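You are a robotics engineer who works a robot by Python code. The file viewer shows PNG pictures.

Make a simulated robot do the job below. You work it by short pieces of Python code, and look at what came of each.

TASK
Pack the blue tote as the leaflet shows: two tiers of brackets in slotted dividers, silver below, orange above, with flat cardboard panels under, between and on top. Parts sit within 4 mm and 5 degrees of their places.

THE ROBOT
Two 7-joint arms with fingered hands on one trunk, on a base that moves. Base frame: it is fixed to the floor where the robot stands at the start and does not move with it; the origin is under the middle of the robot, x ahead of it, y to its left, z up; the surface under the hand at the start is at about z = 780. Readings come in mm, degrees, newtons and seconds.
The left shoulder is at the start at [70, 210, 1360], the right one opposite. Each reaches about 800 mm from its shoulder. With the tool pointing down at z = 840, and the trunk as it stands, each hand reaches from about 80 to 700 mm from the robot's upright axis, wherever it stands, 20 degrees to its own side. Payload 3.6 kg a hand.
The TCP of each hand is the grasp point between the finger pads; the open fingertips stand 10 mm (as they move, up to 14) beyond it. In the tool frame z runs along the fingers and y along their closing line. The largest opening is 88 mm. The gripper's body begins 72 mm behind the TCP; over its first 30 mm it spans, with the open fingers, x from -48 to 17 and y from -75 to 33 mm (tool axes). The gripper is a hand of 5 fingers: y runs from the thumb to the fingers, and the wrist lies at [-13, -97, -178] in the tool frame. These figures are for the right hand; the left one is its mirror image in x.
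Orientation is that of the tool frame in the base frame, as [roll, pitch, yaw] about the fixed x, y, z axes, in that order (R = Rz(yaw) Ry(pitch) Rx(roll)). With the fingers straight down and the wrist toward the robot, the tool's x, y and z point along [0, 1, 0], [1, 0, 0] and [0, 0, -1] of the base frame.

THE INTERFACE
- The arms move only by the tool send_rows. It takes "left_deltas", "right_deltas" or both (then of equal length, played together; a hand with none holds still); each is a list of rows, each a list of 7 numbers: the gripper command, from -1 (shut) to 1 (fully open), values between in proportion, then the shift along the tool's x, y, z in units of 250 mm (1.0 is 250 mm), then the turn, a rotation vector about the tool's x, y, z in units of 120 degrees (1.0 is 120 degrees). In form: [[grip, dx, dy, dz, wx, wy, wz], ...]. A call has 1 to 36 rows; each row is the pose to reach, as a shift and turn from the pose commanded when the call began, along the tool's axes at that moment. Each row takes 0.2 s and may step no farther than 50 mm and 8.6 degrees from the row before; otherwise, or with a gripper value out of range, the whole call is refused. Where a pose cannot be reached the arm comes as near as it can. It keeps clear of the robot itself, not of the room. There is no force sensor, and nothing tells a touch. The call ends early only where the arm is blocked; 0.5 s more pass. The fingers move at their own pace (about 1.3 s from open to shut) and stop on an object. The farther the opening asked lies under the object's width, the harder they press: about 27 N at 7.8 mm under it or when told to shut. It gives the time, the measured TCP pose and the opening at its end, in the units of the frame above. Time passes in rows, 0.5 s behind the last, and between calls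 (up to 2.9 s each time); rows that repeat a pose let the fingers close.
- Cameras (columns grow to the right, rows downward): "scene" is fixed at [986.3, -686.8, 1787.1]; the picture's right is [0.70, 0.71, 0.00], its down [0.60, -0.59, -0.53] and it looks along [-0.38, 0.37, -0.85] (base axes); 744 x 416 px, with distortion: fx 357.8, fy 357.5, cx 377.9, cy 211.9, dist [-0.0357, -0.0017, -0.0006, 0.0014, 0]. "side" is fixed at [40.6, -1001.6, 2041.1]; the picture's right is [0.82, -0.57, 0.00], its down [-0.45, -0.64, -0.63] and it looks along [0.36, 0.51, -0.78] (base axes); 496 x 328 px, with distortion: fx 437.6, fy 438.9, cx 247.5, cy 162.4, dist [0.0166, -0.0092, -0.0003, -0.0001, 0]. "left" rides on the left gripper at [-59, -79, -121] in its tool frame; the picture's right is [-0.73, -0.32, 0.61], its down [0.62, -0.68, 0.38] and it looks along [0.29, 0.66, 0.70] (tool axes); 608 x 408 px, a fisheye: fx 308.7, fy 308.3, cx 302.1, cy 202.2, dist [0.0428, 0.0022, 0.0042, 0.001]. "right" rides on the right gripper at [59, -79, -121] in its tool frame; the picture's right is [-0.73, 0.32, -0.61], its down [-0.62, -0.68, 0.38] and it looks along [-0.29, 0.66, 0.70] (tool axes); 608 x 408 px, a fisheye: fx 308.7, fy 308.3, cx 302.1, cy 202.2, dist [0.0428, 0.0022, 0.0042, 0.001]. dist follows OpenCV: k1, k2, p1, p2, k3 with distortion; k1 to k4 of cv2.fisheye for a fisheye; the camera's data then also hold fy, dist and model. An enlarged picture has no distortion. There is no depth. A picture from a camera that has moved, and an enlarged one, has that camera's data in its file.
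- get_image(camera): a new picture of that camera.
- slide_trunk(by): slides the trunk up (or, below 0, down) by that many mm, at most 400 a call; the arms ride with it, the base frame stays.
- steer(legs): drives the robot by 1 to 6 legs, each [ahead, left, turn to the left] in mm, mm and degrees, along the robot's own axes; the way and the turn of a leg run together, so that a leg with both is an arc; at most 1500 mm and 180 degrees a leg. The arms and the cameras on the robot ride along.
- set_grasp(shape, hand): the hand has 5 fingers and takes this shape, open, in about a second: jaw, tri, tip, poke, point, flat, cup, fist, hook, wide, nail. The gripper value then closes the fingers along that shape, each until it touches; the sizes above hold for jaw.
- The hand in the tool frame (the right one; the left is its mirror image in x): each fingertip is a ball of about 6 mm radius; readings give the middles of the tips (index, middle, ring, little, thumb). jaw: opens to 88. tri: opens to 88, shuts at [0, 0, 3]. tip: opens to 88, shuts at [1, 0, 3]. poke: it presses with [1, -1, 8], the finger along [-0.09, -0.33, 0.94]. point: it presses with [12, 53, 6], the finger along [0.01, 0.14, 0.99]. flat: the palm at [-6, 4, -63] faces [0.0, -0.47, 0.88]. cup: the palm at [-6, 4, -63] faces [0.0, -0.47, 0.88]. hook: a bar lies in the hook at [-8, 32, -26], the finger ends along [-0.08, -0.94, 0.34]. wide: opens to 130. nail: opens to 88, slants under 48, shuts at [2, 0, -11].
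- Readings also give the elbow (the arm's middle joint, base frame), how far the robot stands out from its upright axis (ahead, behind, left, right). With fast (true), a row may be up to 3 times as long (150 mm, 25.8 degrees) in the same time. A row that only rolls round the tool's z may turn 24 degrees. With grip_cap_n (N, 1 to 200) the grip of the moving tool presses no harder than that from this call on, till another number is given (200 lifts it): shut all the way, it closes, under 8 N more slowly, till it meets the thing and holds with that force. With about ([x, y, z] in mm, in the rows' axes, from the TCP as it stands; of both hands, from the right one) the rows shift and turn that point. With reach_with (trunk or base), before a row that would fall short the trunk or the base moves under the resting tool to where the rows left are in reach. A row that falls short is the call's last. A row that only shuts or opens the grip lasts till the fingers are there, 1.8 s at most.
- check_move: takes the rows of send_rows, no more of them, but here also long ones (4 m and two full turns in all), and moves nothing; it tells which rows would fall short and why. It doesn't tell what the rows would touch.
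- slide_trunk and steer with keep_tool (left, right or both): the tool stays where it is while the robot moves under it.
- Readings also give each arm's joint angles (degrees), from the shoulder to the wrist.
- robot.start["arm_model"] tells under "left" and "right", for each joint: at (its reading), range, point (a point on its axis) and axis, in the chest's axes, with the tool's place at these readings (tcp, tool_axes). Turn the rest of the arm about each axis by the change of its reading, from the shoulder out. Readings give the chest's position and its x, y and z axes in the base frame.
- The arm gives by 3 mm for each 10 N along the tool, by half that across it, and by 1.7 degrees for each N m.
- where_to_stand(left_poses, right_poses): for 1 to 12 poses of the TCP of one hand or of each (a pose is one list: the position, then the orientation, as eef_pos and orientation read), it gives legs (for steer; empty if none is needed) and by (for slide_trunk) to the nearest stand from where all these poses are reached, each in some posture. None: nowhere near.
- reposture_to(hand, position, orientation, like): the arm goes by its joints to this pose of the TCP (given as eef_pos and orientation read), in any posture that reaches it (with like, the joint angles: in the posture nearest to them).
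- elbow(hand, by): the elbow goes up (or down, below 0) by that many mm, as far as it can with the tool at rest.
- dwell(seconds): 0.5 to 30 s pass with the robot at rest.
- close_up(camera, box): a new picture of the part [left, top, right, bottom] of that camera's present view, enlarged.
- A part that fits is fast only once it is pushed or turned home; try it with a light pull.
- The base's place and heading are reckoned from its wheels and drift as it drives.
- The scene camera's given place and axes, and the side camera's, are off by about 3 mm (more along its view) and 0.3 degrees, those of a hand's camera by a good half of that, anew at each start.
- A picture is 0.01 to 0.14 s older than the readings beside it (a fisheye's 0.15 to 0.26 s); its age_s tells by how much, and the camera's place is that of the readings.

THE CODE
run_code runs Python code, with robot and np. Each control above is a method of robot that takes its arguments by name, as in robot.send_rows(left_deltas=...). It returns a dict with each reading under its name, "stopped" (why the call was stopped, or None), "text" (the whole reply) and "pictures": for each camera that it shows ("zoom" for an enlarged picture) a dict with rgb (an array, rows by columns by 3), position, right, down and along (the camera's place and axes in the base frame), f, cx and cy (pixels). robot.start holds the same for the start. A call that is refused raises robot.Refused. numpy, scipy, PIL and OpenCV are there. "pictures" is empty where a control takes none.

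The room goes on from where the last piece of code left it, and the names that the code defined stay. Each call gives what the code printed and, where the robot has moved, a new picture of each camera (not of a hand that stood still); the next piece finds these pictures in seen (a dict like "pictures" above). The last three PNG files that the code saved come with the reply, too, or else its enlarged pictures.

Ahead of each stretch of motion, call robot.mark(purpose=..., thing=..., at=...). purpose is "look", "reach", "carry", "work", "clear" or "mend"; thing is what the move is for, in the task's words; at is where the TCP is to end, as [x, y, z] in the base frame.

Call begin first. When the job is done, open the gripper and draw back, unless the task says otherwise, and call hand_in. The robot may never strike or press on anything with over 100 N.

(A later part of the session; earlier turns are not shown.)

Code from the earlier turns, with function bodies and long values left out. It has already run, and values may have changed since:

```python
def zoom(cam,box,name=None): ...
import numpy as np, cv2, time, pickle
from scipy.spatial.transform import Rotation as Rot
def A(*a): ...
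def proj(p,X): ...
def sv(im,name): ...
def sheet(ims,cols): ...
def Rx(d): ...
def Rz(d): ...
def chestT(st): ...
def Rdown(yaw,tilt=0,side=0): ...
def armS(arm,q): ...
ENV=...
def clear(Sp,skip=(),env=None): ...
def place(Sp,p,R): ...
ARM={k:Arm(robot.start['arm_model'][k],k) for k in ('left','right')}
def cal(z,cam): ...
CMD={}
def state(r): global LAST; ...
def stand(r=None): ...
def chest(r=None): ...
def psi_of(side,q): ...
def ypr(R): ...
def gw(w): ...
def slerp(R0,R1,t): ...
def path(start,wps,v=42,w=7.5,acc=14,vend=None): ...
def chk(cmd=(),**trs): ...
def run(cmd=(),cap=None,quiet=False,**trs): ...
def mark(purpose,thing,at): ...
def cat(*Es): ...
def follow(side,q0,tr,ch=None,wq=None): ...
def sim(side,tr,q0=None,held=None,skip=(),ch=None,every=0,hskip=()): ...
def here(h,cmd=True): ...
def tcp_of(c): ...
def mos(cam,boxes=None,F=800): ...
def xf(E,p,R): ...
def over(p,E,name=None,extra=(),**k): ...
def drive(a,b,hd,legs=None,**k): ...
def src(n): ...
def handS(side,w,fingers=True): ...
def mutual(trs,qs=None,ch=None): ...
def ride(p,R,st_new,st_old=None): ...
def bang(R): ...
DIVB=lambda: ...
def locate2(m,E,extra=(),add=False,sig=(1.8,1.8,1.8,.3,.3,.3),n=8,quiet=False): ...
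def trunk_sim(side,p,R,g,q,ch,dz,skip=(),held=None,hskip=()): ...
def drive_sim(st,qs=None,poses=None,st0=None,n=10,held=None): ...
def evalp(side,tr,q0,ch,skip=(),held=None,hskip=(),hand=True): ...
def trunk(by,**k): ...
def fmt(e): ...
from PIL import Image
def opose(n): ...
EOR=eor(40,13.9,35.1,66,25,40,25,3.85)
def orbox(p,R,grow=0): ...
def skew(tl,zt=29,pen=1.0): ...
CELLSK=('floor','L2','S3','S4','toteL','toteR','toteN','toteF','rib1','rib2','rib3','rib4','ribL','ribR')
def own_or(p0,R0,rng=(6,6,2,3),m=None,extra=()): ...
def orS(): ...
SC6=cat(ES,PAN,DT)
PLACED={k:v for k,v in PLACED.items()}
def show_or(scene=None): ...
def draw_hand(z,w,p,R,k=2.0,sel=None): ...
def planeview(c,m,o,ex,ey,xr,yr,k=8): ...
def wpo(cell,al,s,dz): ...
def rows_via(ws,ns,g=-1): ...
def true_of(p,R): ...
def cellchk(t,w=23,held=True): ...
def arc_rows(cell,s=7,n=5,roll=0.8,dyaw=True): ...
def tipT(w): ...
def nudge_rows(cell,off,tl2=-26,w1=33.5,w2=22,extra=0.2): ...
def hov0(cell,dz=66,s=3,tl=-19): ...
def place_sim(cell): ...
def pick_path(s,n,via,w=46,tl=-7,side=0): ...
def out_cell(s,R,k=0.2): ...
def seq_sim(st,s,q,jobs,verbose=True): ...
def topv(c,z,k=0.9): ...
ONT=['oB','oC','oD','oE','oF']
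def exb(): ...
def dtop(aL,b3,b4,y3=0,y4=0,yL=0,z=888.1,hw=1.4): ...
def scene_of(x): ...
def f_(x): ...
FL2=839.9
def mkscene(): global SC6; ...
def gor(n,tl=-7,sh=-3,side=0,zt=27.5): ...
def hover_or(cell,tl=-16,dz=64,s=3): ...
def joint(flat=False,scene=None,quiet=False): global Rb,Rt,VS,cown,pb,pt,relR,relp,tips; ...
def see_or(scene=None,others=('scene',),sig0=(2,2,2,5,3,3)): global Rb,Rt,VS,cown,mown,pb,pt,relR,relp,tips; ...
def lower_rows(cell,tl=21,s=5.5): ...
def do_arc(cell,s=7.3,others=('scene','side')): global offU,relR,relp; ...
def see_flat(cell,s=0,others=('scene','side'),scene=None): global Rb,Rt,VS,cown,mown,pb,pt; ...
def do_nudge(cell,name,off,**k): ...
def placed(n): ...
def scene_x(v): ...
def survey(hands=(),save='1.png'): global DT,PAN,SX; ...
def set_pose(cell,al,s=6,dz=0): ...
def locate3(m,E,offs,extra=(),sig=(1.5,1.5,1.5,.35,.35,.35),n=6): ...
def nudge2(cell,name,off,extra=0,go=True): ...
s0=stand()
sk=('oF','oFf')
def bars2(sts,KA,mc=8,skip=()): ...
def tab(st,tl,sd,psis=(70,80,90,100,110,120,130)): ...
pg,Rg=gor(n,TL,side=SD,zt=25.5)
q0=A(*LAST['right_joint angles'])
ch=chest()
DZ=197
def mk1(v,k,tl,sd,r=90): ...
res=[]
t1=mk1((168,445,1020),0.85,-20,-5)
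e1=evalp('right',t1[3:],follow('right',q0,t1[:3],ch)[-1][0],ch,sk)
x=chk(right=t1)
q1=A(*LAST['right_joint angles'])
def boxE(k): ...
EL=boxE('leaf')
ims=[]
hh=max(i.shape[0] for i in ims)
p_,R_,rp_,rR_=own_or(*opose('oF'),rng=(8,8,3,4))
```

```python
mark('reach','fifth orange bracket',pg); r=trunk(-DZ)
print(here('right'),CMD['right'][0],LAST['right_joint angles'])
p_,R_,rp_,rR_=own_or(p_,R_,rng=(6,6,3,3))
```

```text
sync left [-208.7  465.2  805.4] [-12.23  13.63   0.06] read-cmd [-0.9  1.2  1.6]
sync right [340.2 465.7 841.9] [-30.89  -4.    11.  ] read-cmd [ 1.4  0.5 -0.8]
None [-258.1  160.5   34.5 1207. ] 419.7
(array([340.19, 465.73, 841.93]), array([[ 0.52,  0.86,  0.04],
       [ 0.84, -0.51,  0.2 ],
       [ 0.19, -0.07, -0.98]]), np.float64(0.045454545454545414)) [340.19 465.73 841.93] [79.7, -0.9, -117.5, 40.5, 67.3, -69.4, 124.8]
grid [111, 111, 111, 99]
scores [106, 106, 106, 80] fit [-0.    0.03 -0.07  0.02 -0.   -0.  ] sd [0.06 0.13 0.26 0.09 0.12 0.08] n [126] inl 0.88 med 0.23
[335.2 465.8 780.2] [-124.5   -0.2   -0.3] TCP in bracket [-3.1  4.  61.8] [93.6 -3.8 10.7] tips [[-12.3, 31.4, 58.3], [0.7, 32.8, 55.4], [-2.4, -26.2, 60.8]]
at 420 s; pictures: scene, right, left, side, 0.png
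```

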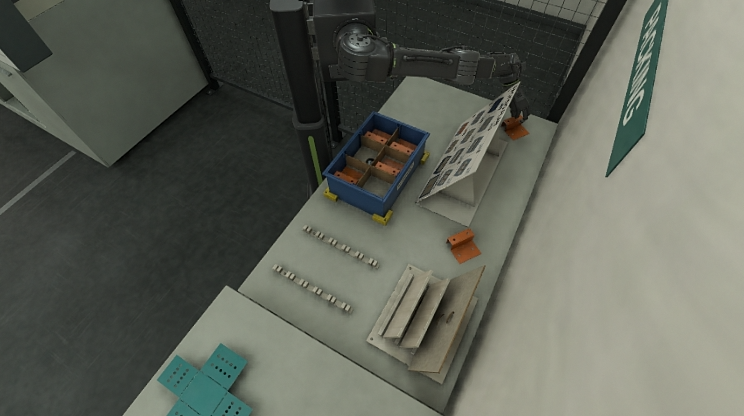

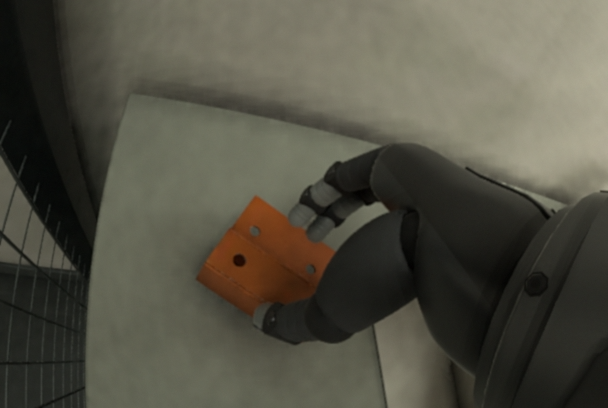

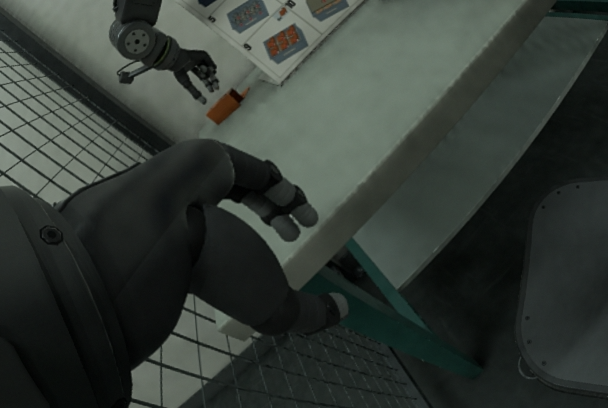

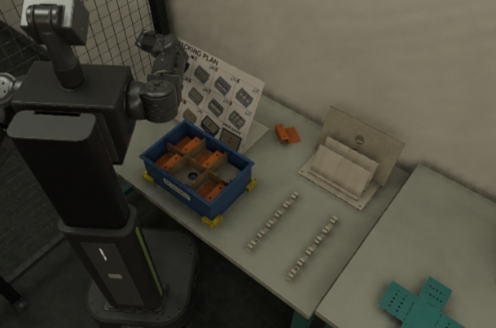

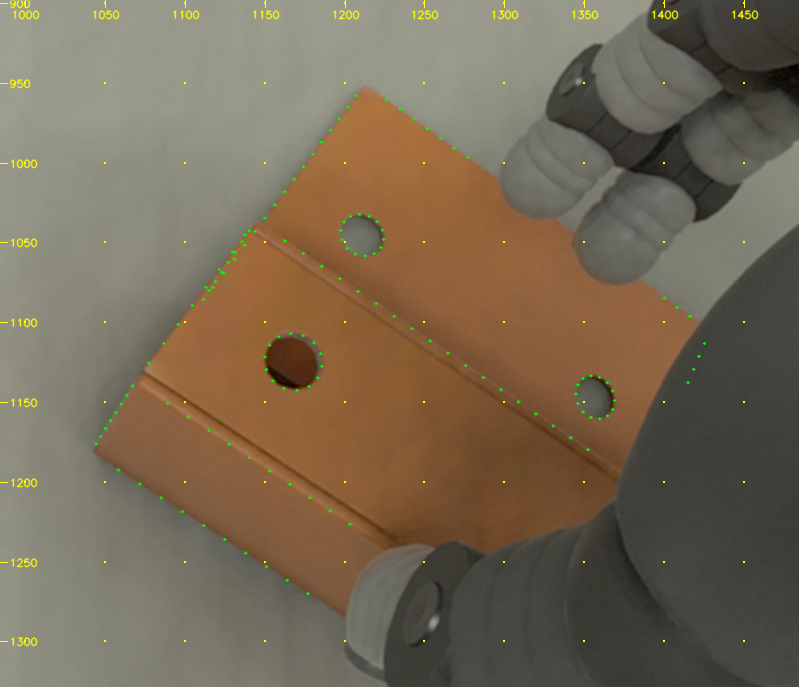

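```python
e_={k:v for k,v in ENV.items() if k in CELLSK}
for tl,sd in ((-4,11),(-6,10),(-7,9),(-7,7),(-7,5)):
    pk_,Rk_,w_=skew(tl,25.5); want=pk_+A(-3,2.2,0); Rw=Rdown(90,tl,sd); pg=p_+R_@want; Rg=Rz(bang(R_)[0])@Rw
    t=path(here('right'),[dict(p=pg+A(0,0,18),R=Rg,v=16,r=8),dict(p=pg,v=12)]); e=evalp('right',t,A(*LAST['right_joint angles']),chest(),sk)
    pk2,_,_=skew(-20,28); o=[]
    for c_ in ((-50.4,0.3),(50.4,-100.6)):
        o.append(clear(place(handS('right',25),A(c_[0]-3,c_[1]-26+7,FL2)+pk2+A(0,2.2,0),Rx(-(20+tl))@Rw),env=e_))
    print(tl,sd,pg.round(1),fmt(e),o)
```

```text
-4 11 [338.8 466.7 807.3] arm=(42.1, 'leaf') self=90.3 hand=(13.5, 'table') short=0.1 mg=12 jump=8 psi=111 q=[72, -10, -117, 19, 69, -66, 119] [(0.7, 'L2'), (-3.6, 'toteF')]
-6 10 [338.9 466.7 806.7] arm=(39.9, 'leaf') self=80.5 hand=(12.0, 'table') short=0.5 mg=7 jump=12 psi=-72 q=[70, -14, -115, 9, 71, -64, 111] [(1.3, 'L2'), (-2.6, 'toteF')]
-7 9 [339.  466.6 806.3] arm=(38.6, 'leaf') self=85.1 hand=(11.3, 'table') short=2.2 mg=11 jump=13 psi=111 q=[71, -12, -117, 13, 74, -65, 112] [(1.9, 'L2'), (-1.6, 'toteF')]
-7 7 [339.  466.6 806.3] arm=(39.0, 'leaf') self=90.3 hand=(11.5, 'table') short=7.0 mg=12 jump=13 psi=125 q=[74, -11, -130, 18, 88, -64, 114] [(3.4, 'L2'), (0.6, 'toteF')]
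-7 5 [339.  466.6 806.3] arm=(39.4, 'leaf') self=89.2 hand=(11.8, 'table') short=10.7 mg=11 jump=10 psi=118 q=[73, -11, -124, 16, 82, -67, 111] [(5.0, 'L2'), (2.5, 'toteF')]
at 420 s; pictures: none, as the robot has not moved
```

```python
for tl,sd,sh in ((-4,11,-6),(-4,11,-8),(-4,12,-8),(-5,12,-8),(-4,13,-9),(-3,11,-7)):
    pk_,Rk_,w_=skew(tl,26.5); want=pk_+A(sh,2.2,0); Rw=Rdown(90,tl,sd); pg=p_+R_@want; Rg=Rz(bang(R_)[0])@Rw
    t=path(here('right'),[dict(p=pg+A(0,0,18),R=Rg,v=16,r=8),dict(p=pg,v=12)]); e=evalp('right',t,A(*LAST['right_joint angles']),chest(),sk)
    pk2,_,_=skew(-20,28); c_=(-50.4,0.3); o=clear(place(handS('right',25),A(c_[0]+sh,c_[1]-26+7,FL2)+pk2+A(0,2.2,0),Rx(-(20+tl))@Rw),env=e_)
    print(tl,sd,sh,pg.round(1),fmt(e),o,chk(right=t)['text'][:150].replace('\n',' '))
```

```text
check(3 rows): every row is in reach
-4 11 -6 [340.5 469.2 808.4] arm=(44.6, 'leaf') self=81.5 hand=(14.5, 'table') short=1.7 mg=9 jump=11 psi=111 q=[70, -13, -117, 11, 70, -65, 115] (3.2, 'L2') every row is in reach right fingertips at the last pose, as now bent (base frame): [[650.0, 409.0, 806.0], [646.0, 396.0, 802.0], [609.0, 383.0, 851.0
check(3 rows): right hand would fall short: row 3 (row 3: the arm is stretched; short by 5.0 mm and 0.0 degrees; the last pose is in reach with the trunk moved by -50.0 mm; with reach_with the robot looks for a place from which the rows are in reach)
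-4 11 -8 [341.7 470.8 808.4] arm=(44.5, 'leaf') self=86.0 hand=(14.6, 'table') short=2.5 mg=11 jump=14 psi=114 q=[71, -12, -120, 15, 72, -65, 117] (5.0, 'L2') right hand would fall short: row 3 (row 3: the arm is stretched; short by 5.0 mm and 0.0 degrees; the last pose is in reach with the trunk moved by -5
check(3 rows): every row is in reach
-4 12 -8 [341.7 470.8 808.4] arm=(44.1, 'leaf') self=79.5 hand=(14.4, 'table') short=0.3 mg=8 jump=13 psi=-71 q=[69, -14, -116, 10, 69, -64, 115] (4.2, 'L2') every row is in reach right fingertips at the last pose, as now bent (base frame): [[651.0, 411.0, 806.0], [647.0, 398.0, 802.0], [609.0, 385.0, 850.0
check(4 rows): every row is in reach
-5 12 -8 [341.7 470.8 808. ] arm=(41.5, 'leaf') self=83.9 hand=(13.6, 'table') short=0.1 mg=11 jump=9 psi=109 q=[70, -12, -116, 13, 69, -64, 116] (4.2, 'L2') every row is in reach right fingertips at the last pose, as now bent (base frame): [[651.0, 411.0, 805.0], [647.0, 398.0, 801.0], [610.0, 385.0, 850.0
check(4 rows): every row is in reach
-4 13 -9 [342.2 471.7 808.4] arm=(42.3, 'leaf') self=89.3 hand=(14.3, 'table') short=0.0 mg=12 jump=6 psi=111 q=[71, -10, -117, 19, 68, -64, 120] (4.3, 'L2') every row is in reach right fingertips at the last pose, as now bent (base frame): [[651.0, 412.0, 806.0], [647.0, 399.0, 802.0], [609.0, 385.0, 850.0
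check(3 rows): right hand would fall short: row 3 (row 3: the arm is stretched; short by 4.0 mm and 0.0 degrees; the last pose is in reach with the trunk moved by -50.0 mm; with reach_with the robot looks for a place from which the rows are in reach)
-3 11 -7 [341.1 470.  808.7] arm=(46.2, 'leaf') self=84.5 hand=(15.4, 'table') short=2.0 mg=11 jump=13 psi=113 q=[71, -12, -120, 15, 71, -65, 117] (4.1, 'L2') right hand would fall short: row 3 (row 3: the arm is stretched; short by 4.0 mm and 0.0 degrees; the last pose is in reach with the trunk moved by -5
at 420 s; pictures: scene, side
```

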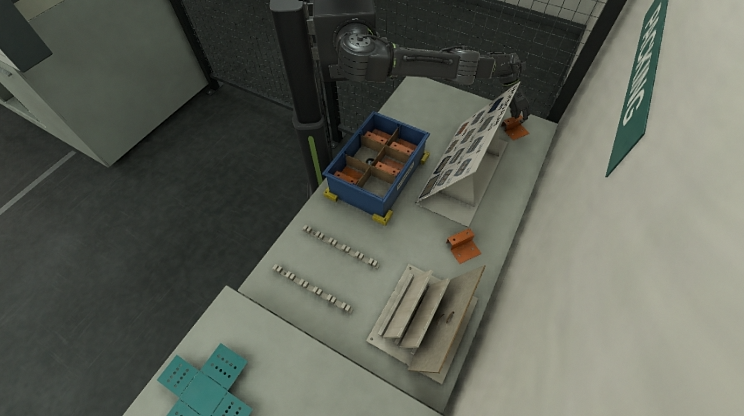

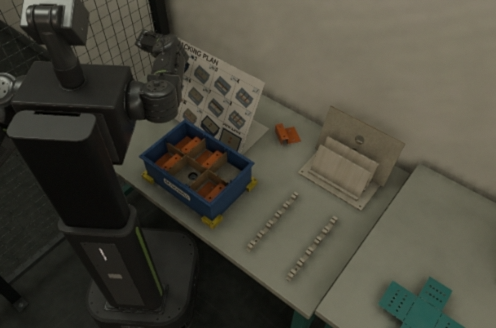

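```python
tl,sd,sh=-5,13,-8.5; pk_,Rk_,w_=skew(tl,26); want=pk_+A(sh,2.2,0); Rw=Rdown(90,tl,sd); pg=p_+R_@want; Rg=Rz(bang(R_)[0])@Rw
t=path(here('right'),[dict(p=pg+A(0,0,18),R=Rg,v=16,r=8),dict(p=pg,v=12)]); e=evalp('right',t,A(*LAST['right_joint angles']),chest(),sk); print(want,fmt(e)); x=chk(right=t)
assert 'every row is in reach' in x['text'] and e['arm'][0]>30
mark('reach','fifth orange bracket',pg); r=run(cmd=('right',),right=t); p_,R_,rp_,rR_=own_or(p_,R_,rng=(6,6,3,3))
```

```text
[-8.5   2.46 27.33] arm=(39.3, 'leaf') self=91.7 hand=(13.0, 'table') short=0.0 mg=13 jump=6 psi=110 q=[72, -9, -117, 20, 68, -64, 121]
check(4 rows): every row is in reach
t 421.6 stopped None stand [-258.1  160.5   34.5 1207.4]
  right [342.5 471.9 806.3] [-34.3  -4.8  13. ] w 45.1 q [  72.   -8. -116.   22.   67.  -65.  122.] psi 110
   err [ 0.5  0.7 -1.2] [-0.09 -0.21  0.2 ]
grid [94, 94, 92, 88]
scores [87, 87, 87, 55] fit [ 0.01 -0.11  0.23 -0.04 -0.04  0.01] sd [0.07 0.17 0.29 0.09 0.14 0.09] n [101] inl 0.97 med 0.39
[334.9 465.8 782.8] [-124.4   -0.4    0. ] TCP in bracket [-8.5  2.6 24.8] [90.  -4.6 13. ] tips [[-15.9, 30.5, 21.3], [-3.0, 31.0, 17.9], [-9.8, -27.5, 24.2]]
at 422 s; pictures: scene, right, side, 0.png
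```

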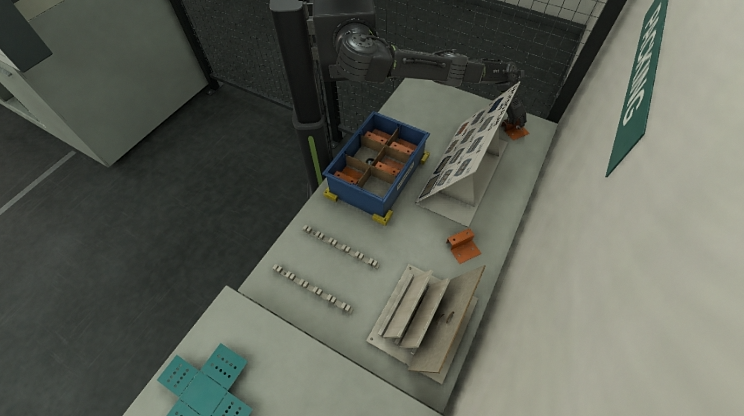

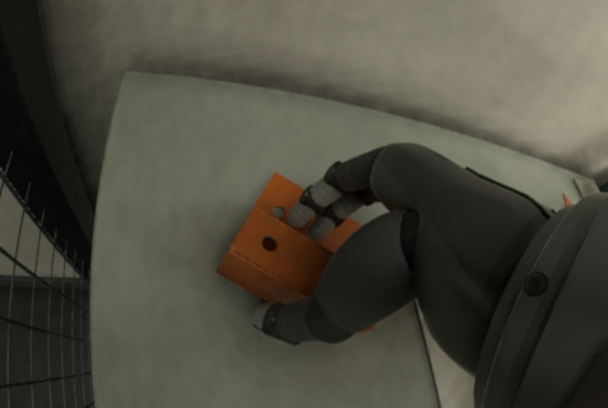

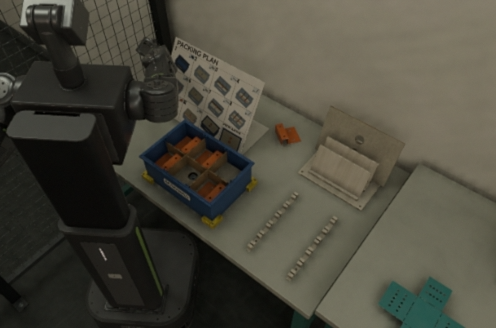

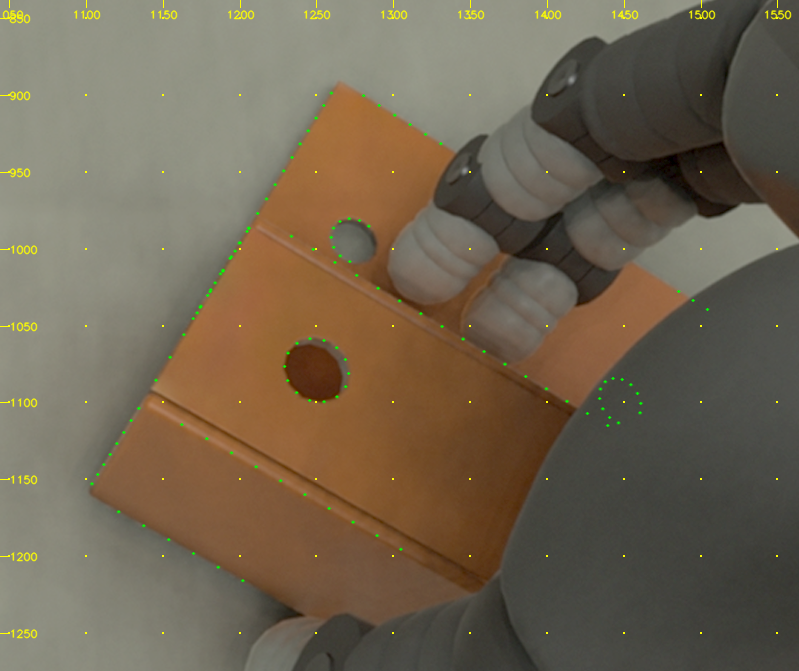

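```python
pg=pg+A(0,0,1.5); r=run(cmd=('right',),right=[(pg,Rg,gw(42)),(pg,Rg,-1)],cap=9); pb,Rb,relp,relR=own_or(p_,R_,rng=(4,4,2,3))
```

```text
t 423.6 stopped None stand [-258.1  160.5   34.5 1207.4]
  right [341.7 473.1 808.7] [-34.3  -4.8  13. ] w 23.4 q [  72.   -8. -116.   23.   67.  -65.  122.] psi 110
   err [-0.3  1.9 -0.3] [-0.09 -0.21  0.2 ]
grid [91, 91, 91, 75]
scores [89, 89, 88, 55] fit [ 0.   -0.04  0.08 -0.01 -0.01  0.  ] sd [0.07 0.15 0.26 0.09 0.14 0.1 ] n [99] inl 0.97 med 0.21
[335.4 465.7 781.8] [-124.7   -0.5   -0.1] TCP in bracket [-8.3  2.1 27.3] [90.2 -4.5 12.9] tips [[-15.7, 18.8, 24.5], [-1.5, 18.6, 20.9], [-9.3, -17.2, 27.6]]
at 424 s; pictures: scene, right, side, 0.png
```

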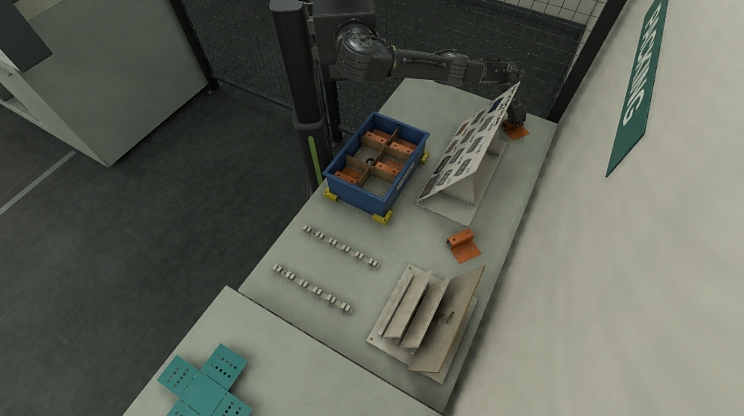

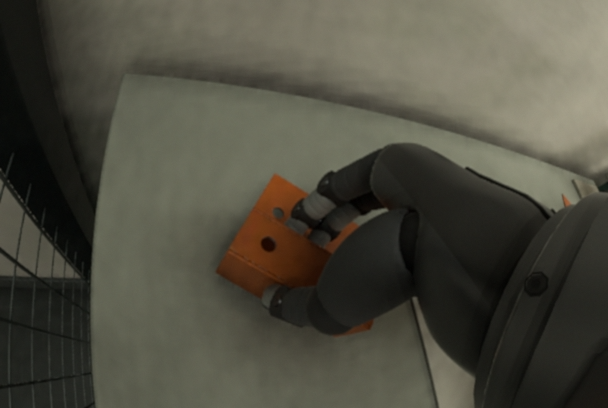

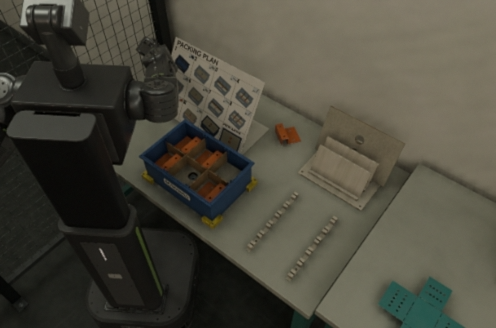

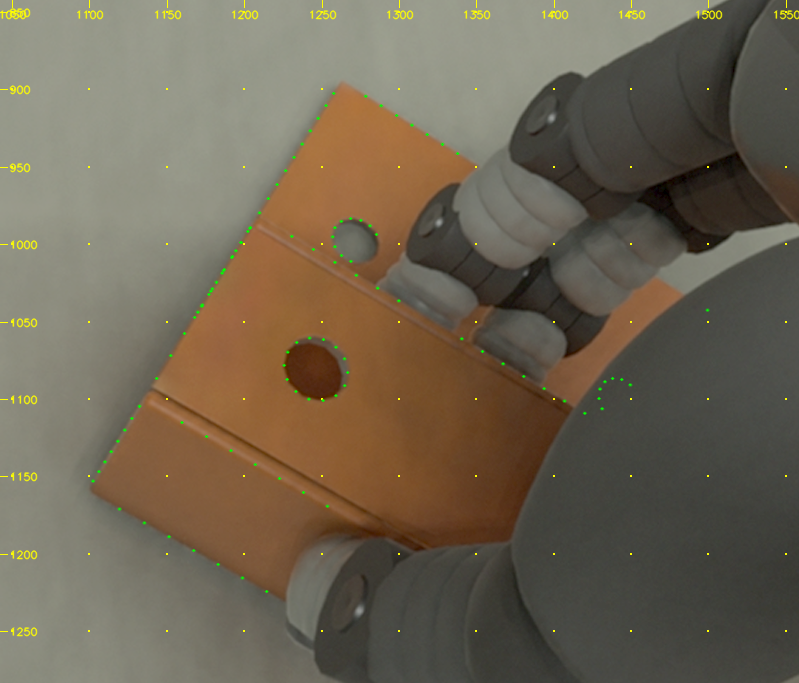

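```python
ENV.pop('oF',None); ENV.pop('oFf',None)
if 'oF' in ONT: ONT.remove('oF')
held=place(orS(),relp,relR); q1=A(*LAST['right_joint angles']); ch=chest(); UP=197
trunk_sim('right',*here('right'),q1,ch,UP,held=held,hskip=('table',))
ch2=(ch[0]+A(0,0,UP),ch[1]); cell=(-50.4,0.3); ph,Rh=hover_or(cell,dz=66,s=2); print(ph,ypr(Rh)); s=(here('right')[0]+A(0,0,UP),here('right')[1],-1)
def mk2(v,k,tl,sd,r=90):
    Rv=Rdown(90-124*k,tl,sd)
    return path(s,[dict(p=A(*v),R=Rv,r=r),dict(p=A(-25,130,985),R=slerp(Rv,Rh,0.85),r=70),dict(p=ph+A(0,22,14),R=slerp(Rv,Rh,0.98),r=20),dict(p=ph,R=Rh)],w=6.5,acc=10)
for v in ((175,465,1005),(150,460,1005)):
    for k,tl,sd in ((0.85,-15,5),(0.75,-10,10),(0.85,-20,0),(0.7,-15,5)):
        t2=mk2(v,k,tl,sd); e2=evalp('right',t2,q1,ch2,held=held); o=follow('right',q1,t2,ch2); print(v,k,tl,sd,len(t2),fmt(e2),[int(psi_of('right',x[0])) for x in o[::4]])
```

```text
trunk right 197 arm (39.8, 'leaf') hand (16.5, 'table') held (25.2, 'leafbase')
[-58.71 -14.4  947.58] [ 90.21 -16.    12.99]
(175, 465, 1005) 0.85 -15 5 25 arm=(105.1, 'fence') self=91.0 hand=(35.3, 'leaf') held=(21.7, 'leaf') short=0.1 mg=0 jump=13 psi=176 q=[58, 85, -147, 133, -9, -23, 53] [110, 108, 110, 114, 121, 144, 175]
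(175, 465, 1005) 0.75 -10 10 24 arm=(106.1, 'fence') self=93.5 hand=(34.5, 'leaf') held=(28.6, 'leaf') short=0.1 mg=0 jump=13 psi=176 q=[58, 85, -147, 133, -9, -23, 53] [110, 111, 114, 118, 120, 158]
(175, 465, 1005) 0.85 -20 0 25 arm=(104.3, 'fence') self=93.0 hand=(35.6, 'leaf') held=(22.8, 'leaf') short=0.1 mg=0 jump=13 psi=176 q=[58, 85, -147, 133, -9, -23, 53] [109, 106, 107, 110, 117, 142, 175]
(175, 465, 1005) 0.7 -15 5 25 arm=(105.1, 'fence') self=95.9 hand=(34.8, 'leaf') held=(31.9, 'leaf') short=0.1 mg=0 jump=12 psi=176 q=[58, 85, -147, 133, -9, -23, 53] [110, 110, 111, 113, 120, 143, 175]
(150, 460, 1005) 0.85 -15 5 25 arm=(105.2, 'fence') self=89.0 hand=(35.1, 'leaf') held=(19.3, 'leaf') short=0.1 mg=0 jump=13 psi=176 q=[58, 85, -147, 133, -9, -23, 52] [110, 108, 110, 114, 119, 143, 175]
(150, 460, 1005) 0.75 -10 10 24 arm=(106.6, 'fence') self=90.6 hand=(34.2, 'leaf') held=(25.0, 'leaf') short=0.1 mg=0 jump=13 psi=176 q=[58, 85, -147, 133, -9, -23, 53] [110, 111, 113, 119, 119, 158]
(150, 460, 1005) 0.85 -20 0 25 arm=(104.8, 'fence') self=90.6 hand=(35.3, 'leaf') held=(19.0, 'leaf') short=0.1 mg=0 jump=13 psi=176 q=[58, 85, -147, 133, -9, -23, 52] [109, 106, 107, 110, 118, 142, 175]
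(150, 460, 1005) 0.7 -15 5 25 arm=(105.4, 'fence') self=92.5 hand=(34.5, 'leaf') held=(26.3, 'leaf') short=0.1 mg=0 jump=13 psi=176 q=[58, 85, -147, 133, -9, -23, 53] [110, 110, 110, 114, 121, 143, 175]
at 424 s; pictures: none, as the robot has not moved
```

```python
zc=ch2[0][2]; st1=(s0[0],s0[1],s0[2],zc)
for P in ((-308,-51,17.7),(-300,-55,22),(-320,-40,15)):
    stP=(*P,zc); chP=chestT(stP); pe,Re=ph+A(0,14,24),Rh
    pc,Rc=ride(pe,Re,st1,stP); print(P,pc.round(0),ypr(Rc).round(0))
    for v,k,tl,sd in (((175,465,1005),0.72,-12,8),((160,465,1000),0.65,-15,8)):
        Rv=Rdown(ypr(Rc)[0]-141*k,tl,sd); t2=path(s,[dict(p=A(*v),R=Rv,r=90),dict(p=pc,R=Rc)],w=6.5,acc=10); e2=evalp('right',t2,q1,ch2,held=held); o=follow('right',q1,t2,ch2); print('  ',len(t2),fmt(e2),[int(psi_of('right',x[0])) for x in o[::4]])
    t3=path((pe,Re,-1),[dict(p=ph,R=Rh),dict(p=ph+A(0,6,-60),R=Rx(-5)@Rh),dict(p=ph+A(0,-6,-85),R=Rx(-5)@Rh)],v=14); e3=evalp('right',t3,e2['q'],chP,hand=False); print('   place',fmt(e3))
```

```text
(-308, -51, 17.7) [-34. 281. 972.] [107. -16.  13.]
   26 arm=(105.5, 'fence') self=100.3 hand=(34.5, 'leaf') held=(33.5, 'leaf') short=0.1 mg=1 jump=9 psi=129 q=[91, 12, -146, 120, 30, -23, 78] [110, 111, 112, 115, 119, 124, 129]
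   26 arm=(105.4, 'fence') self=99.7 hand=(34.4, 'leaf') held=(36.6, 'leaf') short=0.1 mg=3 jump=9 psi=126 q=[89, 14, -144, 120, 34, -25, 72] [110, 111, 111, 113, 116, 121, 125]
   place arm=(116.7, 'S4') self=132.8 short=0.0 mg=0 jump=3 psi=125 q=[73, 11, -147, 101, 33, -22, 66]
(-300, -55, 22) [-34. 266. 972.] [103. -16.  13.]
   25 arm=(105.7, 'fence') self=100.8 hand=(34.6, 'leaf') held=(30.7, 'leaf') short=0.1 mg=1 jump=10 psi=128 q=[90, 15, -146, 123, 24, -27, 84] [110, 111, 112, 115, 119, 124, 127]
   25 arm=(105.5, 'fence') self=100.1 hand=(34.3, 'leaf') held=(35.2, 'leaf') short=0.1 mg=3 jump=9 psi=125 q=[88, 17, -144, 123, 28, -28, 78] [110, 111, 111, 113, 117, 121, 124]
   place arm=(115.8, 'L2') self=123.6 short=0.0 mg=0 jump=3 psi=124 q=[72, 14, -147, 104, 26, -25, 74]
(-320, -40, 15) [-25. 285. 972.] [110. -16.  13.]
   26 arm=(105.5, 'fence') self=100.2 hand=(34.4, 'leaf') held=(35.1, 'leaf') short=0.1 mg=0 jump=9 psi=132 q=[92, 11, -147, 118, 34, -20, 72] [110, 112, 112, 115, 119, 126, 131]
   26 arm=(105.4, 'fence') self=99.7 hand=(34.4, 'leaf') held=(37.7, 'leaf') short=0.1 mg=2 jump=9 psi=129 q=[91, 13, -145, 118, 38, -21, 66] [110, 111, 111, 113, 117, 123, 128]
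   place arm=(117.5, 'S4') self=135.2 short=0.0 mg=0 jump=3 psi=126 q=[73, 11, -147, 99, 40, -20, 57]
at 424 s; pictures: none, as the robot has not moved
```

```python
P=(-308,-51,17.7); stP=(*P,zc); chP=chestT(stP); pc,Rc=ride(pe,Re,st1,stP); res=[]
for v in ((165,465,1000),(140,450,985)):
    for k in (0.25,0.4,0.55,0.7):
        for tl,sd in ((-15,8),(-8,12),(-15,0),(-20,12),(-5,0)):
            Rv=Rdown(ypr(Rc)[0]-141*k,tl,sd); t2=path(s,[dict(p=A(*v),R=Rv,r=90),dict(p=pc,R=Rc)],w=7,acc=10); e2=evalp('right',t2,q1,ch2,held=held); res.append((e2['psi'],v,k,tl,sd,len(t2),fmt(e2)))
for r_ in sorted(res)[:12]: print(r_)
```

```text
(103, (165, 465, 1000), 0.25, -20, 12, 25, "arm=(105.2, 'fence') self=98.4 hand=(33.6, 'leaf') held=(44.1, 'leaf') short=0.1 mg=16 jump=10 psi=103 q=[75, 28, -126, 120, 48, -38, 42]")
(107, (140, 450, 985), 0.25, -20, 12, 25, "arm=(105.5, 'fence') self=98.7 hand=(30.9, 'leaf') held=(38.7, 'leaf') short=0.1 mg=16 jump=10 psi=107 q=[78, 26, -130, 120, 47, -36, 46]")
(109, (165, 465, 1000), 0.25, -15, 8, 25, "arm=(105.2, 'fence') self=98.4 hand=(33.8, 'leaf') held=(43.5, 'leaf') short=0.1 mg=15 jump=10 psi=109 q=[79, 25, -132, 120, 46, -34, 48]")
(109, (165, 465, 1000), 0.4, -20, 12, 24, "arm=(105.4, 'fence') self=98.9 hand=(33.3, 'leaf') held=(43.3, 'leaf') short=0.1 mg=15 jump=8 psi=109 q=[79, 25, -132, 120, 46, -34, 48]")
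(112, (165, 465, 1000), 0.25, -15, 0, 26, "arm=(104.6, 'fence') self=97.7 hand=(35.1, 'leaf') held=(42.5, 'leaf') short=0.1 mg=13 jump=8 psi=112 q=[81, 23, -134, 120, 45, -33, 52]")
(114, (140, 450, 985), 0.25, -15, 8, 25, "arm=(105.4, 'fence') self=98.7 hand=(31.2, 'leaf') held=(38.9, 'leaf') short=0.1 mg=12 jump=8 psi=114 q=[82, 22, -135, 120, 44, -31, 54]")
(114, (140, 450, 985), 0.4, -20, 12, 24, "arm=(105.8, 'fence') self=99.4 hand=(30.8, 'leaf') held=(37.4, 'leaf') short=0.0 mg=12 jump=8 psi=114 q=[82, 22, -135, 120, 44, -31, 54]")
(116, (140, 450, 985), 0.25, -15, 0, 25, "arm=(105.0, 'fence') self=98.2 hand=(32.7, 'leaf') held=(38.0, 'leaf') short=0.1 mg=10 jump=7 psi=116 q=[84, 20, -137, 120, 42, -30, 57]")
(116, (165, 465, 1000), 0.4, -15, 0, 24, "arm=(104.7, 'fence') self=98.1 hand=(34.9, 'leaf') held=(42.1, 'leaf') short=0.1 mg=10 jump=7 psi=116 q=[84, 20, -137, 120, 43, -30, 57]")
(116, (165, 465, 1000), 0.4, -15, 8, 24, "arm=(105.3, 'fence') self=98.8 hand=(33.8, 'leaf') held=(43.1, 'leaf') short=0.1 mg=10 jump=8 psi=116 q=[84, 21, -137, 120, 43, -30, 56]")
(117, (165, 465, 1000), 0.55, -20, 12, 24, "arm=(105.8, 'fence') self=99.8 hand=(33.2, 'leaf') held=(41.0, 'leaf') short=0.0 mg=9 jump=9 psi=117 q=[84, 20, -138, 120, 42, -30, 58]")
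(118, (165, 465, 1000), 0.25, -8, 12, 25, "arm=(105.7, 'fence') self=98.9 hand=(32.5, 'leaf') held=(44.3, 'leaf') short=0.0 mg=8 jump=9 psi=118 q=[85, 20, -138, 120, 42, -29, 59]")
at 424 s; pictures: none, as the robot has not moved
```

```python
mark('carry','fifth orange bracket',set_pose(cell,0,3,0)[0]+relR.T@(-relp)); r=trunk(UP)
pt,Rt=here('right')[:2]; pb,Rb,relp,relR=own_or(pt+Rt@relp,Rt@relR,rng=(2,2,1,1.5)); held=place(orS(),relp,relR)
s=(*here('right')[:2],-1); ph,Rh=hover_or(cell,dz=66,s=2); pe,Re=ph+A(0,14,24),Rh; stP=(*P,stand()[3]); pc,Rc=ride(pe,Re,stand(),stP)
Rv=Rdown(ypr(Rc)[0]-141*0.3,-20,12); t2=path(s,[dict(p=A(165,465,1000),R=Rv,r=90),dict(p=pc,R=Rc)],w=7,acc=10); q2=sim('right',t2,held=held,every=3); x=chk(right=t2); mutual({'right':t2,'left':[here('left')]})
drive_sim(stP,qs={'right':q2},poses={'right':(pc,Rc,-1)})
print('held',min(clear(place(held,*ride(pc,Rc,tuple(np.array(stand())+(np.array(stP)-np.array(stand()))*k)))) for k in np.linspace(0,1,12)))
```

```text
sync left [-208.7  465.2 1001.4] [-12.23  13.63   0.06] read-cmd [-2.2  1.4 -1.5]
sync right [ 342.8  471.8 1004. ] [-34.47  -4.98  13.03] read-cmd [-1.4  0.4 -0.5]
None [-258.1  160.5   34.5 1405.5] 426.3
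grid [90, 90, 85, 65]
scores [84, 84, 84, 40] fit [-0.01  0.04 -0.11  0.    0.04 -0.02] sd [0.06 0.16 0.26 0.09 0.13 0.09] n [99] inl 0.92 med 0.31
[335.8 466.4 976.3] [-124.3   -1.3   -1.1] TCP in bracket [-8.9  2.1 27.6] [89.7 -3.7 11.9] tips [[-16.1, 18.9, 25.0], [-1.9, 18.7, 21.6], [-10.1, -17.2, 27.7]]
right 24 rows arm (104.5, 'fence')@0 self (96.8, 'chest')@0 hand (33.3, 'leaf')@3 held (44.2, 'leaf')@6 short 0.0 psi [106, 109, 109, 108, 107, 105] end [  75.   28. -127.  120.   46.  -39.   45.]
    0 [ 340.  472. 1004.] ((104.5, 'fence'), (96.8, 'chest'), (36.2, 'leaf'), (52.7, 'leaf')) [  72.   -7. -113.   25.   64.  -65.  121.]
    3 [ 313.  471. 1003.] ((125.2, 'fence'), (121.8, 'chest'), (33.3, 'leaf'), (45.9, 'leaf')) [  76.    3. -115.   48.   61.  -62.  120.]
    6 [ 276.  469. 1002.] ((133.7, 'leaf'), (136.6, 'chest'), (39.9, 'leaf'), (44.2, 'leaf')) [  79.   10. -116.   62.   60.  -55.  108.]
    9 [ 238.  468. 1002.] ((134.8, 'leaf'), (143.8, 'chest'), (57.3, 'leaf'), (49.5, 'leaf')) [  80.   13. -117.   69.   64.  -47.   90.]
    12 [ 201.  466. 1001.] ((134.2, 'leaf'), (145.8, 'chest'), (82.3, 'leaf'), (63.4, 'leaf')) [  80.   14. -116.   71.   75.  -42.   64.]
    15 [151. 447. 997.] ((138.7, 'leaf'), (149.9, 'chest'), (106.1, 'leaf'), (82.4, 'leaf')) [  79.   16. -116.   78.   82.  -40.   42.]
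    18 [ 64. 372. 986.] ((181.4, 'leaf'), (164.2, 'chest'), (153.3, 'leaf'), (128.0, 'leaf')) [  80.   24. -121.  101.   68.  -36.   42.]
    21 [-16. 299. 975.] ((218.5, 'fin2'), (139.9, 'chest'), (143.2, 'toteL'), (121.2, 'toteL')) [  76.   27. -126.  117.   50.  -38.   45.]
check(24 rows): every row is in reach
arms apart 180 @23 [307, 310, 310, 310, 310, 282, 231, 185]
  drive left arm (58.1, 'fence') hand (92.7, 'fence') ends [-172.  226. 1001.] [-29.  14.   0.]
  drive right arm (212.3, 'ribL') hand (59.1, 'toteL') ends [-59.   0. 973.] [ 90. -16.  12.]
held (30.9, 'toteL')
at 426 s; pictures: scene, right, left, side, 0.png
```

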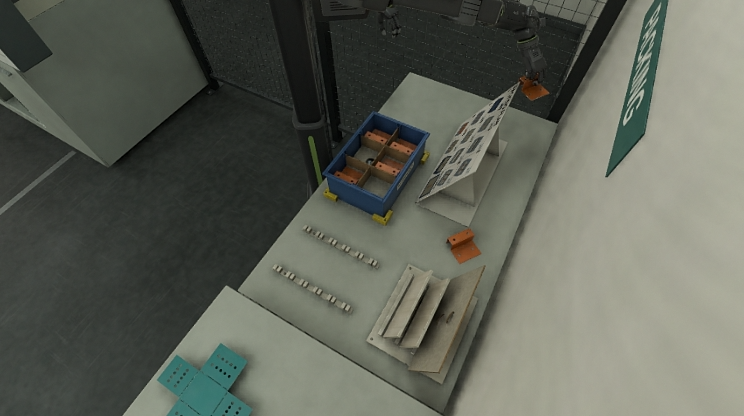

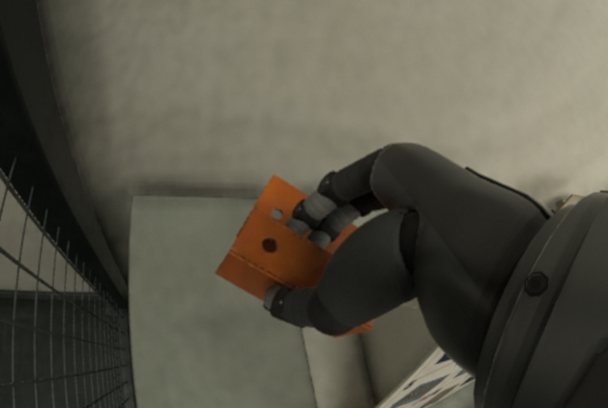

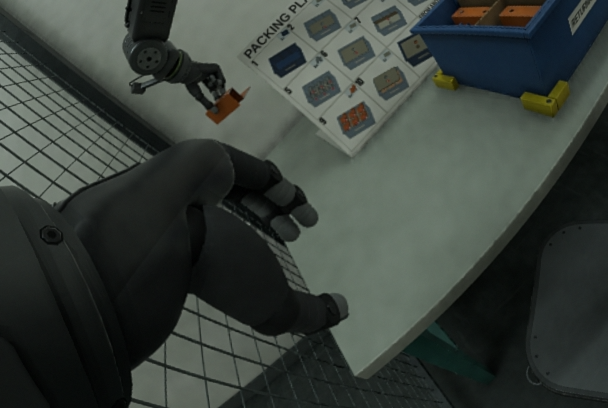

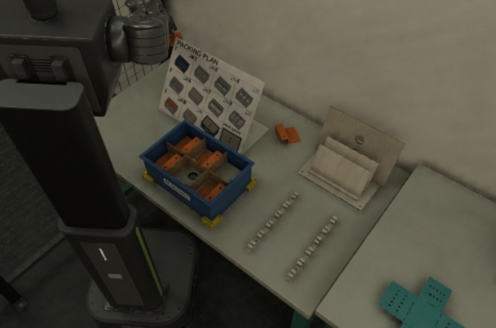

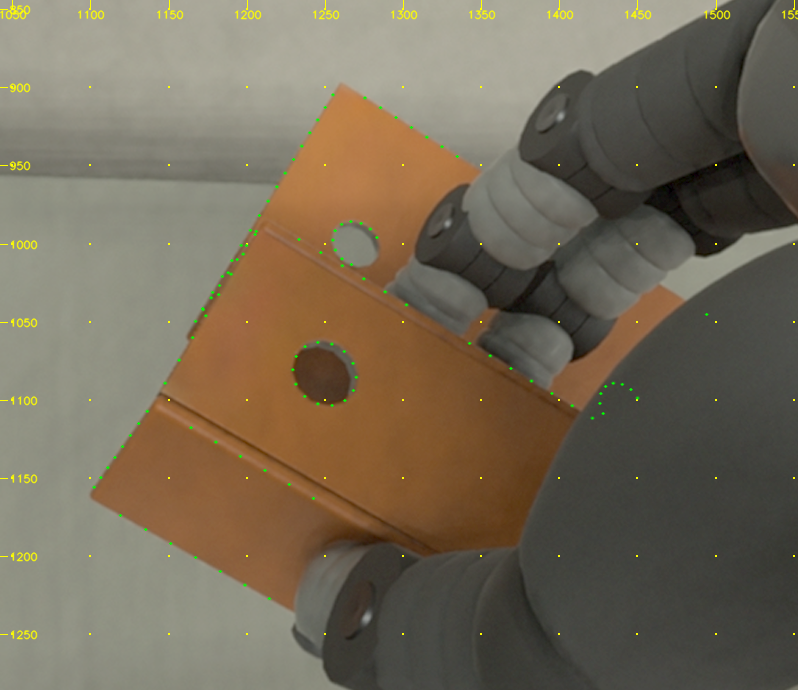

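```python
r=run(cmd=('right',),right=t2); assert r['stopped'] is None and 20<LAST['right_width']<25
o=drive_sim(stP); q2=A(*LAST['right_joint angles'])
cl_=min(clear(place(armS(ARM['right'],q2),*chestT(tuple(np.array(stand())+(np.array(stP)-np.array(stand()))*k))))[0] for k in np.linspace(0,1,8)); assert cl_>50
r=drive(*P)
```

```text
t 432.3 stopped None stand [-258.1  160.5   34.5 1401.9]
  right [-33.3 282.1 973.7] [106.6 -16.1  11.9] w 23.5 q [  74.   28. -124.  121.   47.  -41.   43.] psi 100
   err [1.7 0.5 1. ] [-0.06 -0.02 -0.  ]
  drive left arm (57.7, 'fence') hand (92.7, 'fence') ends [-172.  226. 1005.] [-29.  14.   0.]
  drive right arm (208.3, 'leaf') hand (60.7, 'toteL') ends [-59.   0. 976.] [ 90. -16.  12.]
sync left [-174.3  226.1 1001.4] [-28.91  13.59   0.06] read-cmd [ 0.5  3.7 -1.7]
sync right [-59.2   0.5 973.5] [ 89.89 -15.95  11.88] read-cmd [ 1.6  3.5 -0.7]
[[-138.0, -169.0, -17.0]] None [-311.8  -54.7   17.7 1403.1]
at 434 s; pictures: scene, right, left, side
```

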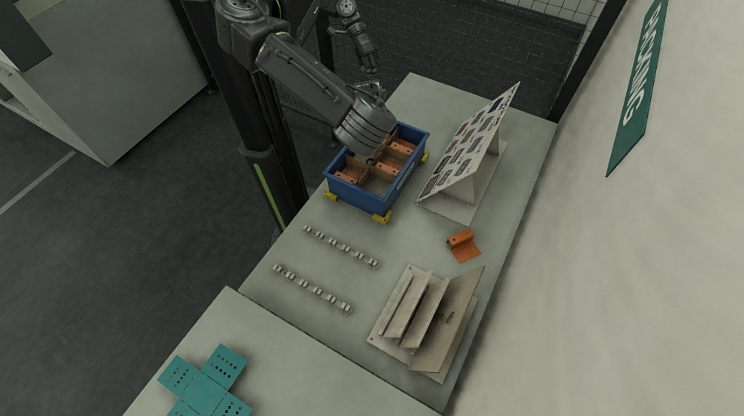

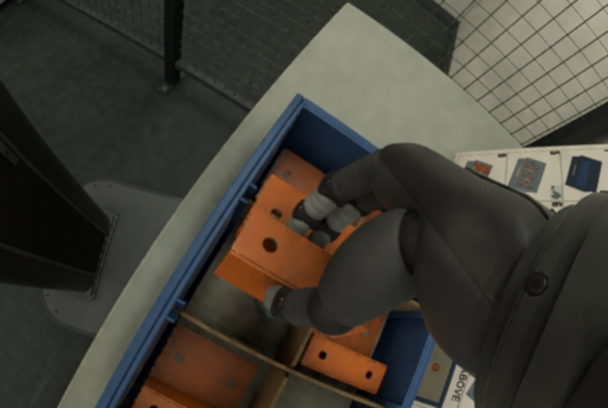

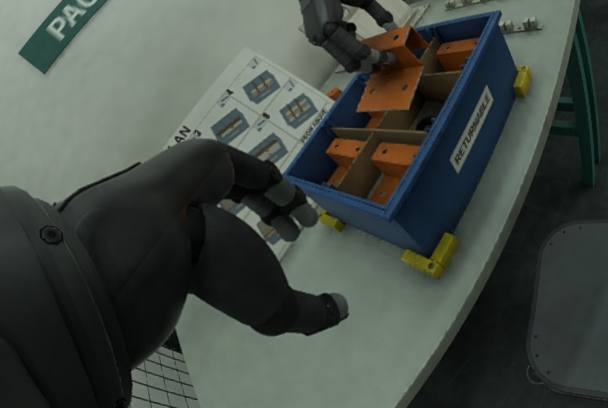

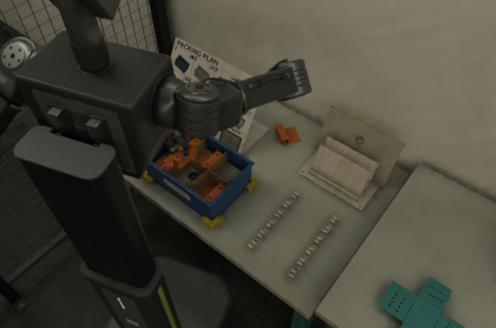

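```python
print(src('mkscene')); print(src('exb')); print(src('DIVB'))
def SC7(): return cat(SC6,*[xf(EOR,*PLACED[n]) for n in PLACED if n[0]=='o'])
pt,Rt=here('right')[:2]; exs=DIVB()+exb()+orbox(pt+Rt@relp,Rt@relR,2); cs={}
for h in ('left','right'):
    m=mos(h); cs[h]=(locate2(m,SC7(),extra=exs,sig=(4,4,1.5,.4,.4,.4),n=16),m); c=cs[h][0]
    print(h,'true-cmd',(tcp_of(c)[0]-CMD[h][0]).round(1),Rot.from_matrix(tcp_of(c)[1]@CMD[h][1].T).as_rotvec(degrees=True).round(2))
sv(sheet([over(c,SC7(),w=950,mg=20,extra=exs,gamma=0.6) for c,m in cs.values()],2),'0.png')
```

```text
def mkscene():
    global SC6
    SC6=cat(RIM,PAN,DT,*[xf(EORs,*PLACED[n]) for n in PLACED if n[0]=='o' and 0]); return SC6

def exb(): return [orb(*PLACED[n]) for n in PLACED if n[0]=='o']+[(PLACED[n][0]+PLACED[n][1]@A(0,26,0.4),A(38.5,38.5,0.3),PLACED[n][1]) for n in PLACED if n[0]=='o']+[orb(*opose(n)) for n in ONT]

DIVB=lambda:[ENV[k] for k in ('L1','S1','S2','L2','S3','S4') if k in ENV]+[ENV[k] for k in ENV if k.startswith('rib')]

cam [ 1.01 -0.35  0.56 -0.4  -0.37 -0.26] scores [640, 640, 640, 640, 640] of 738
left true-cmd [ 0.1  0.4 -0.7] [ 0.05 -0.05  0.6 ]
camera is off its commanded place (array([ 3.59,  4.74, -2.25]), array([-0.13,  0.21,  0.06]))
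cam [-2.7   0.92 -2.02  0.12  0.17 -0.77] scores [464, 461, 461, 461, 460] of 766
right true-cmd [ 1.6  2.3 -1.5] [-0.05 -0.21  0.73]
at 434 s; pictures: 0.png
```

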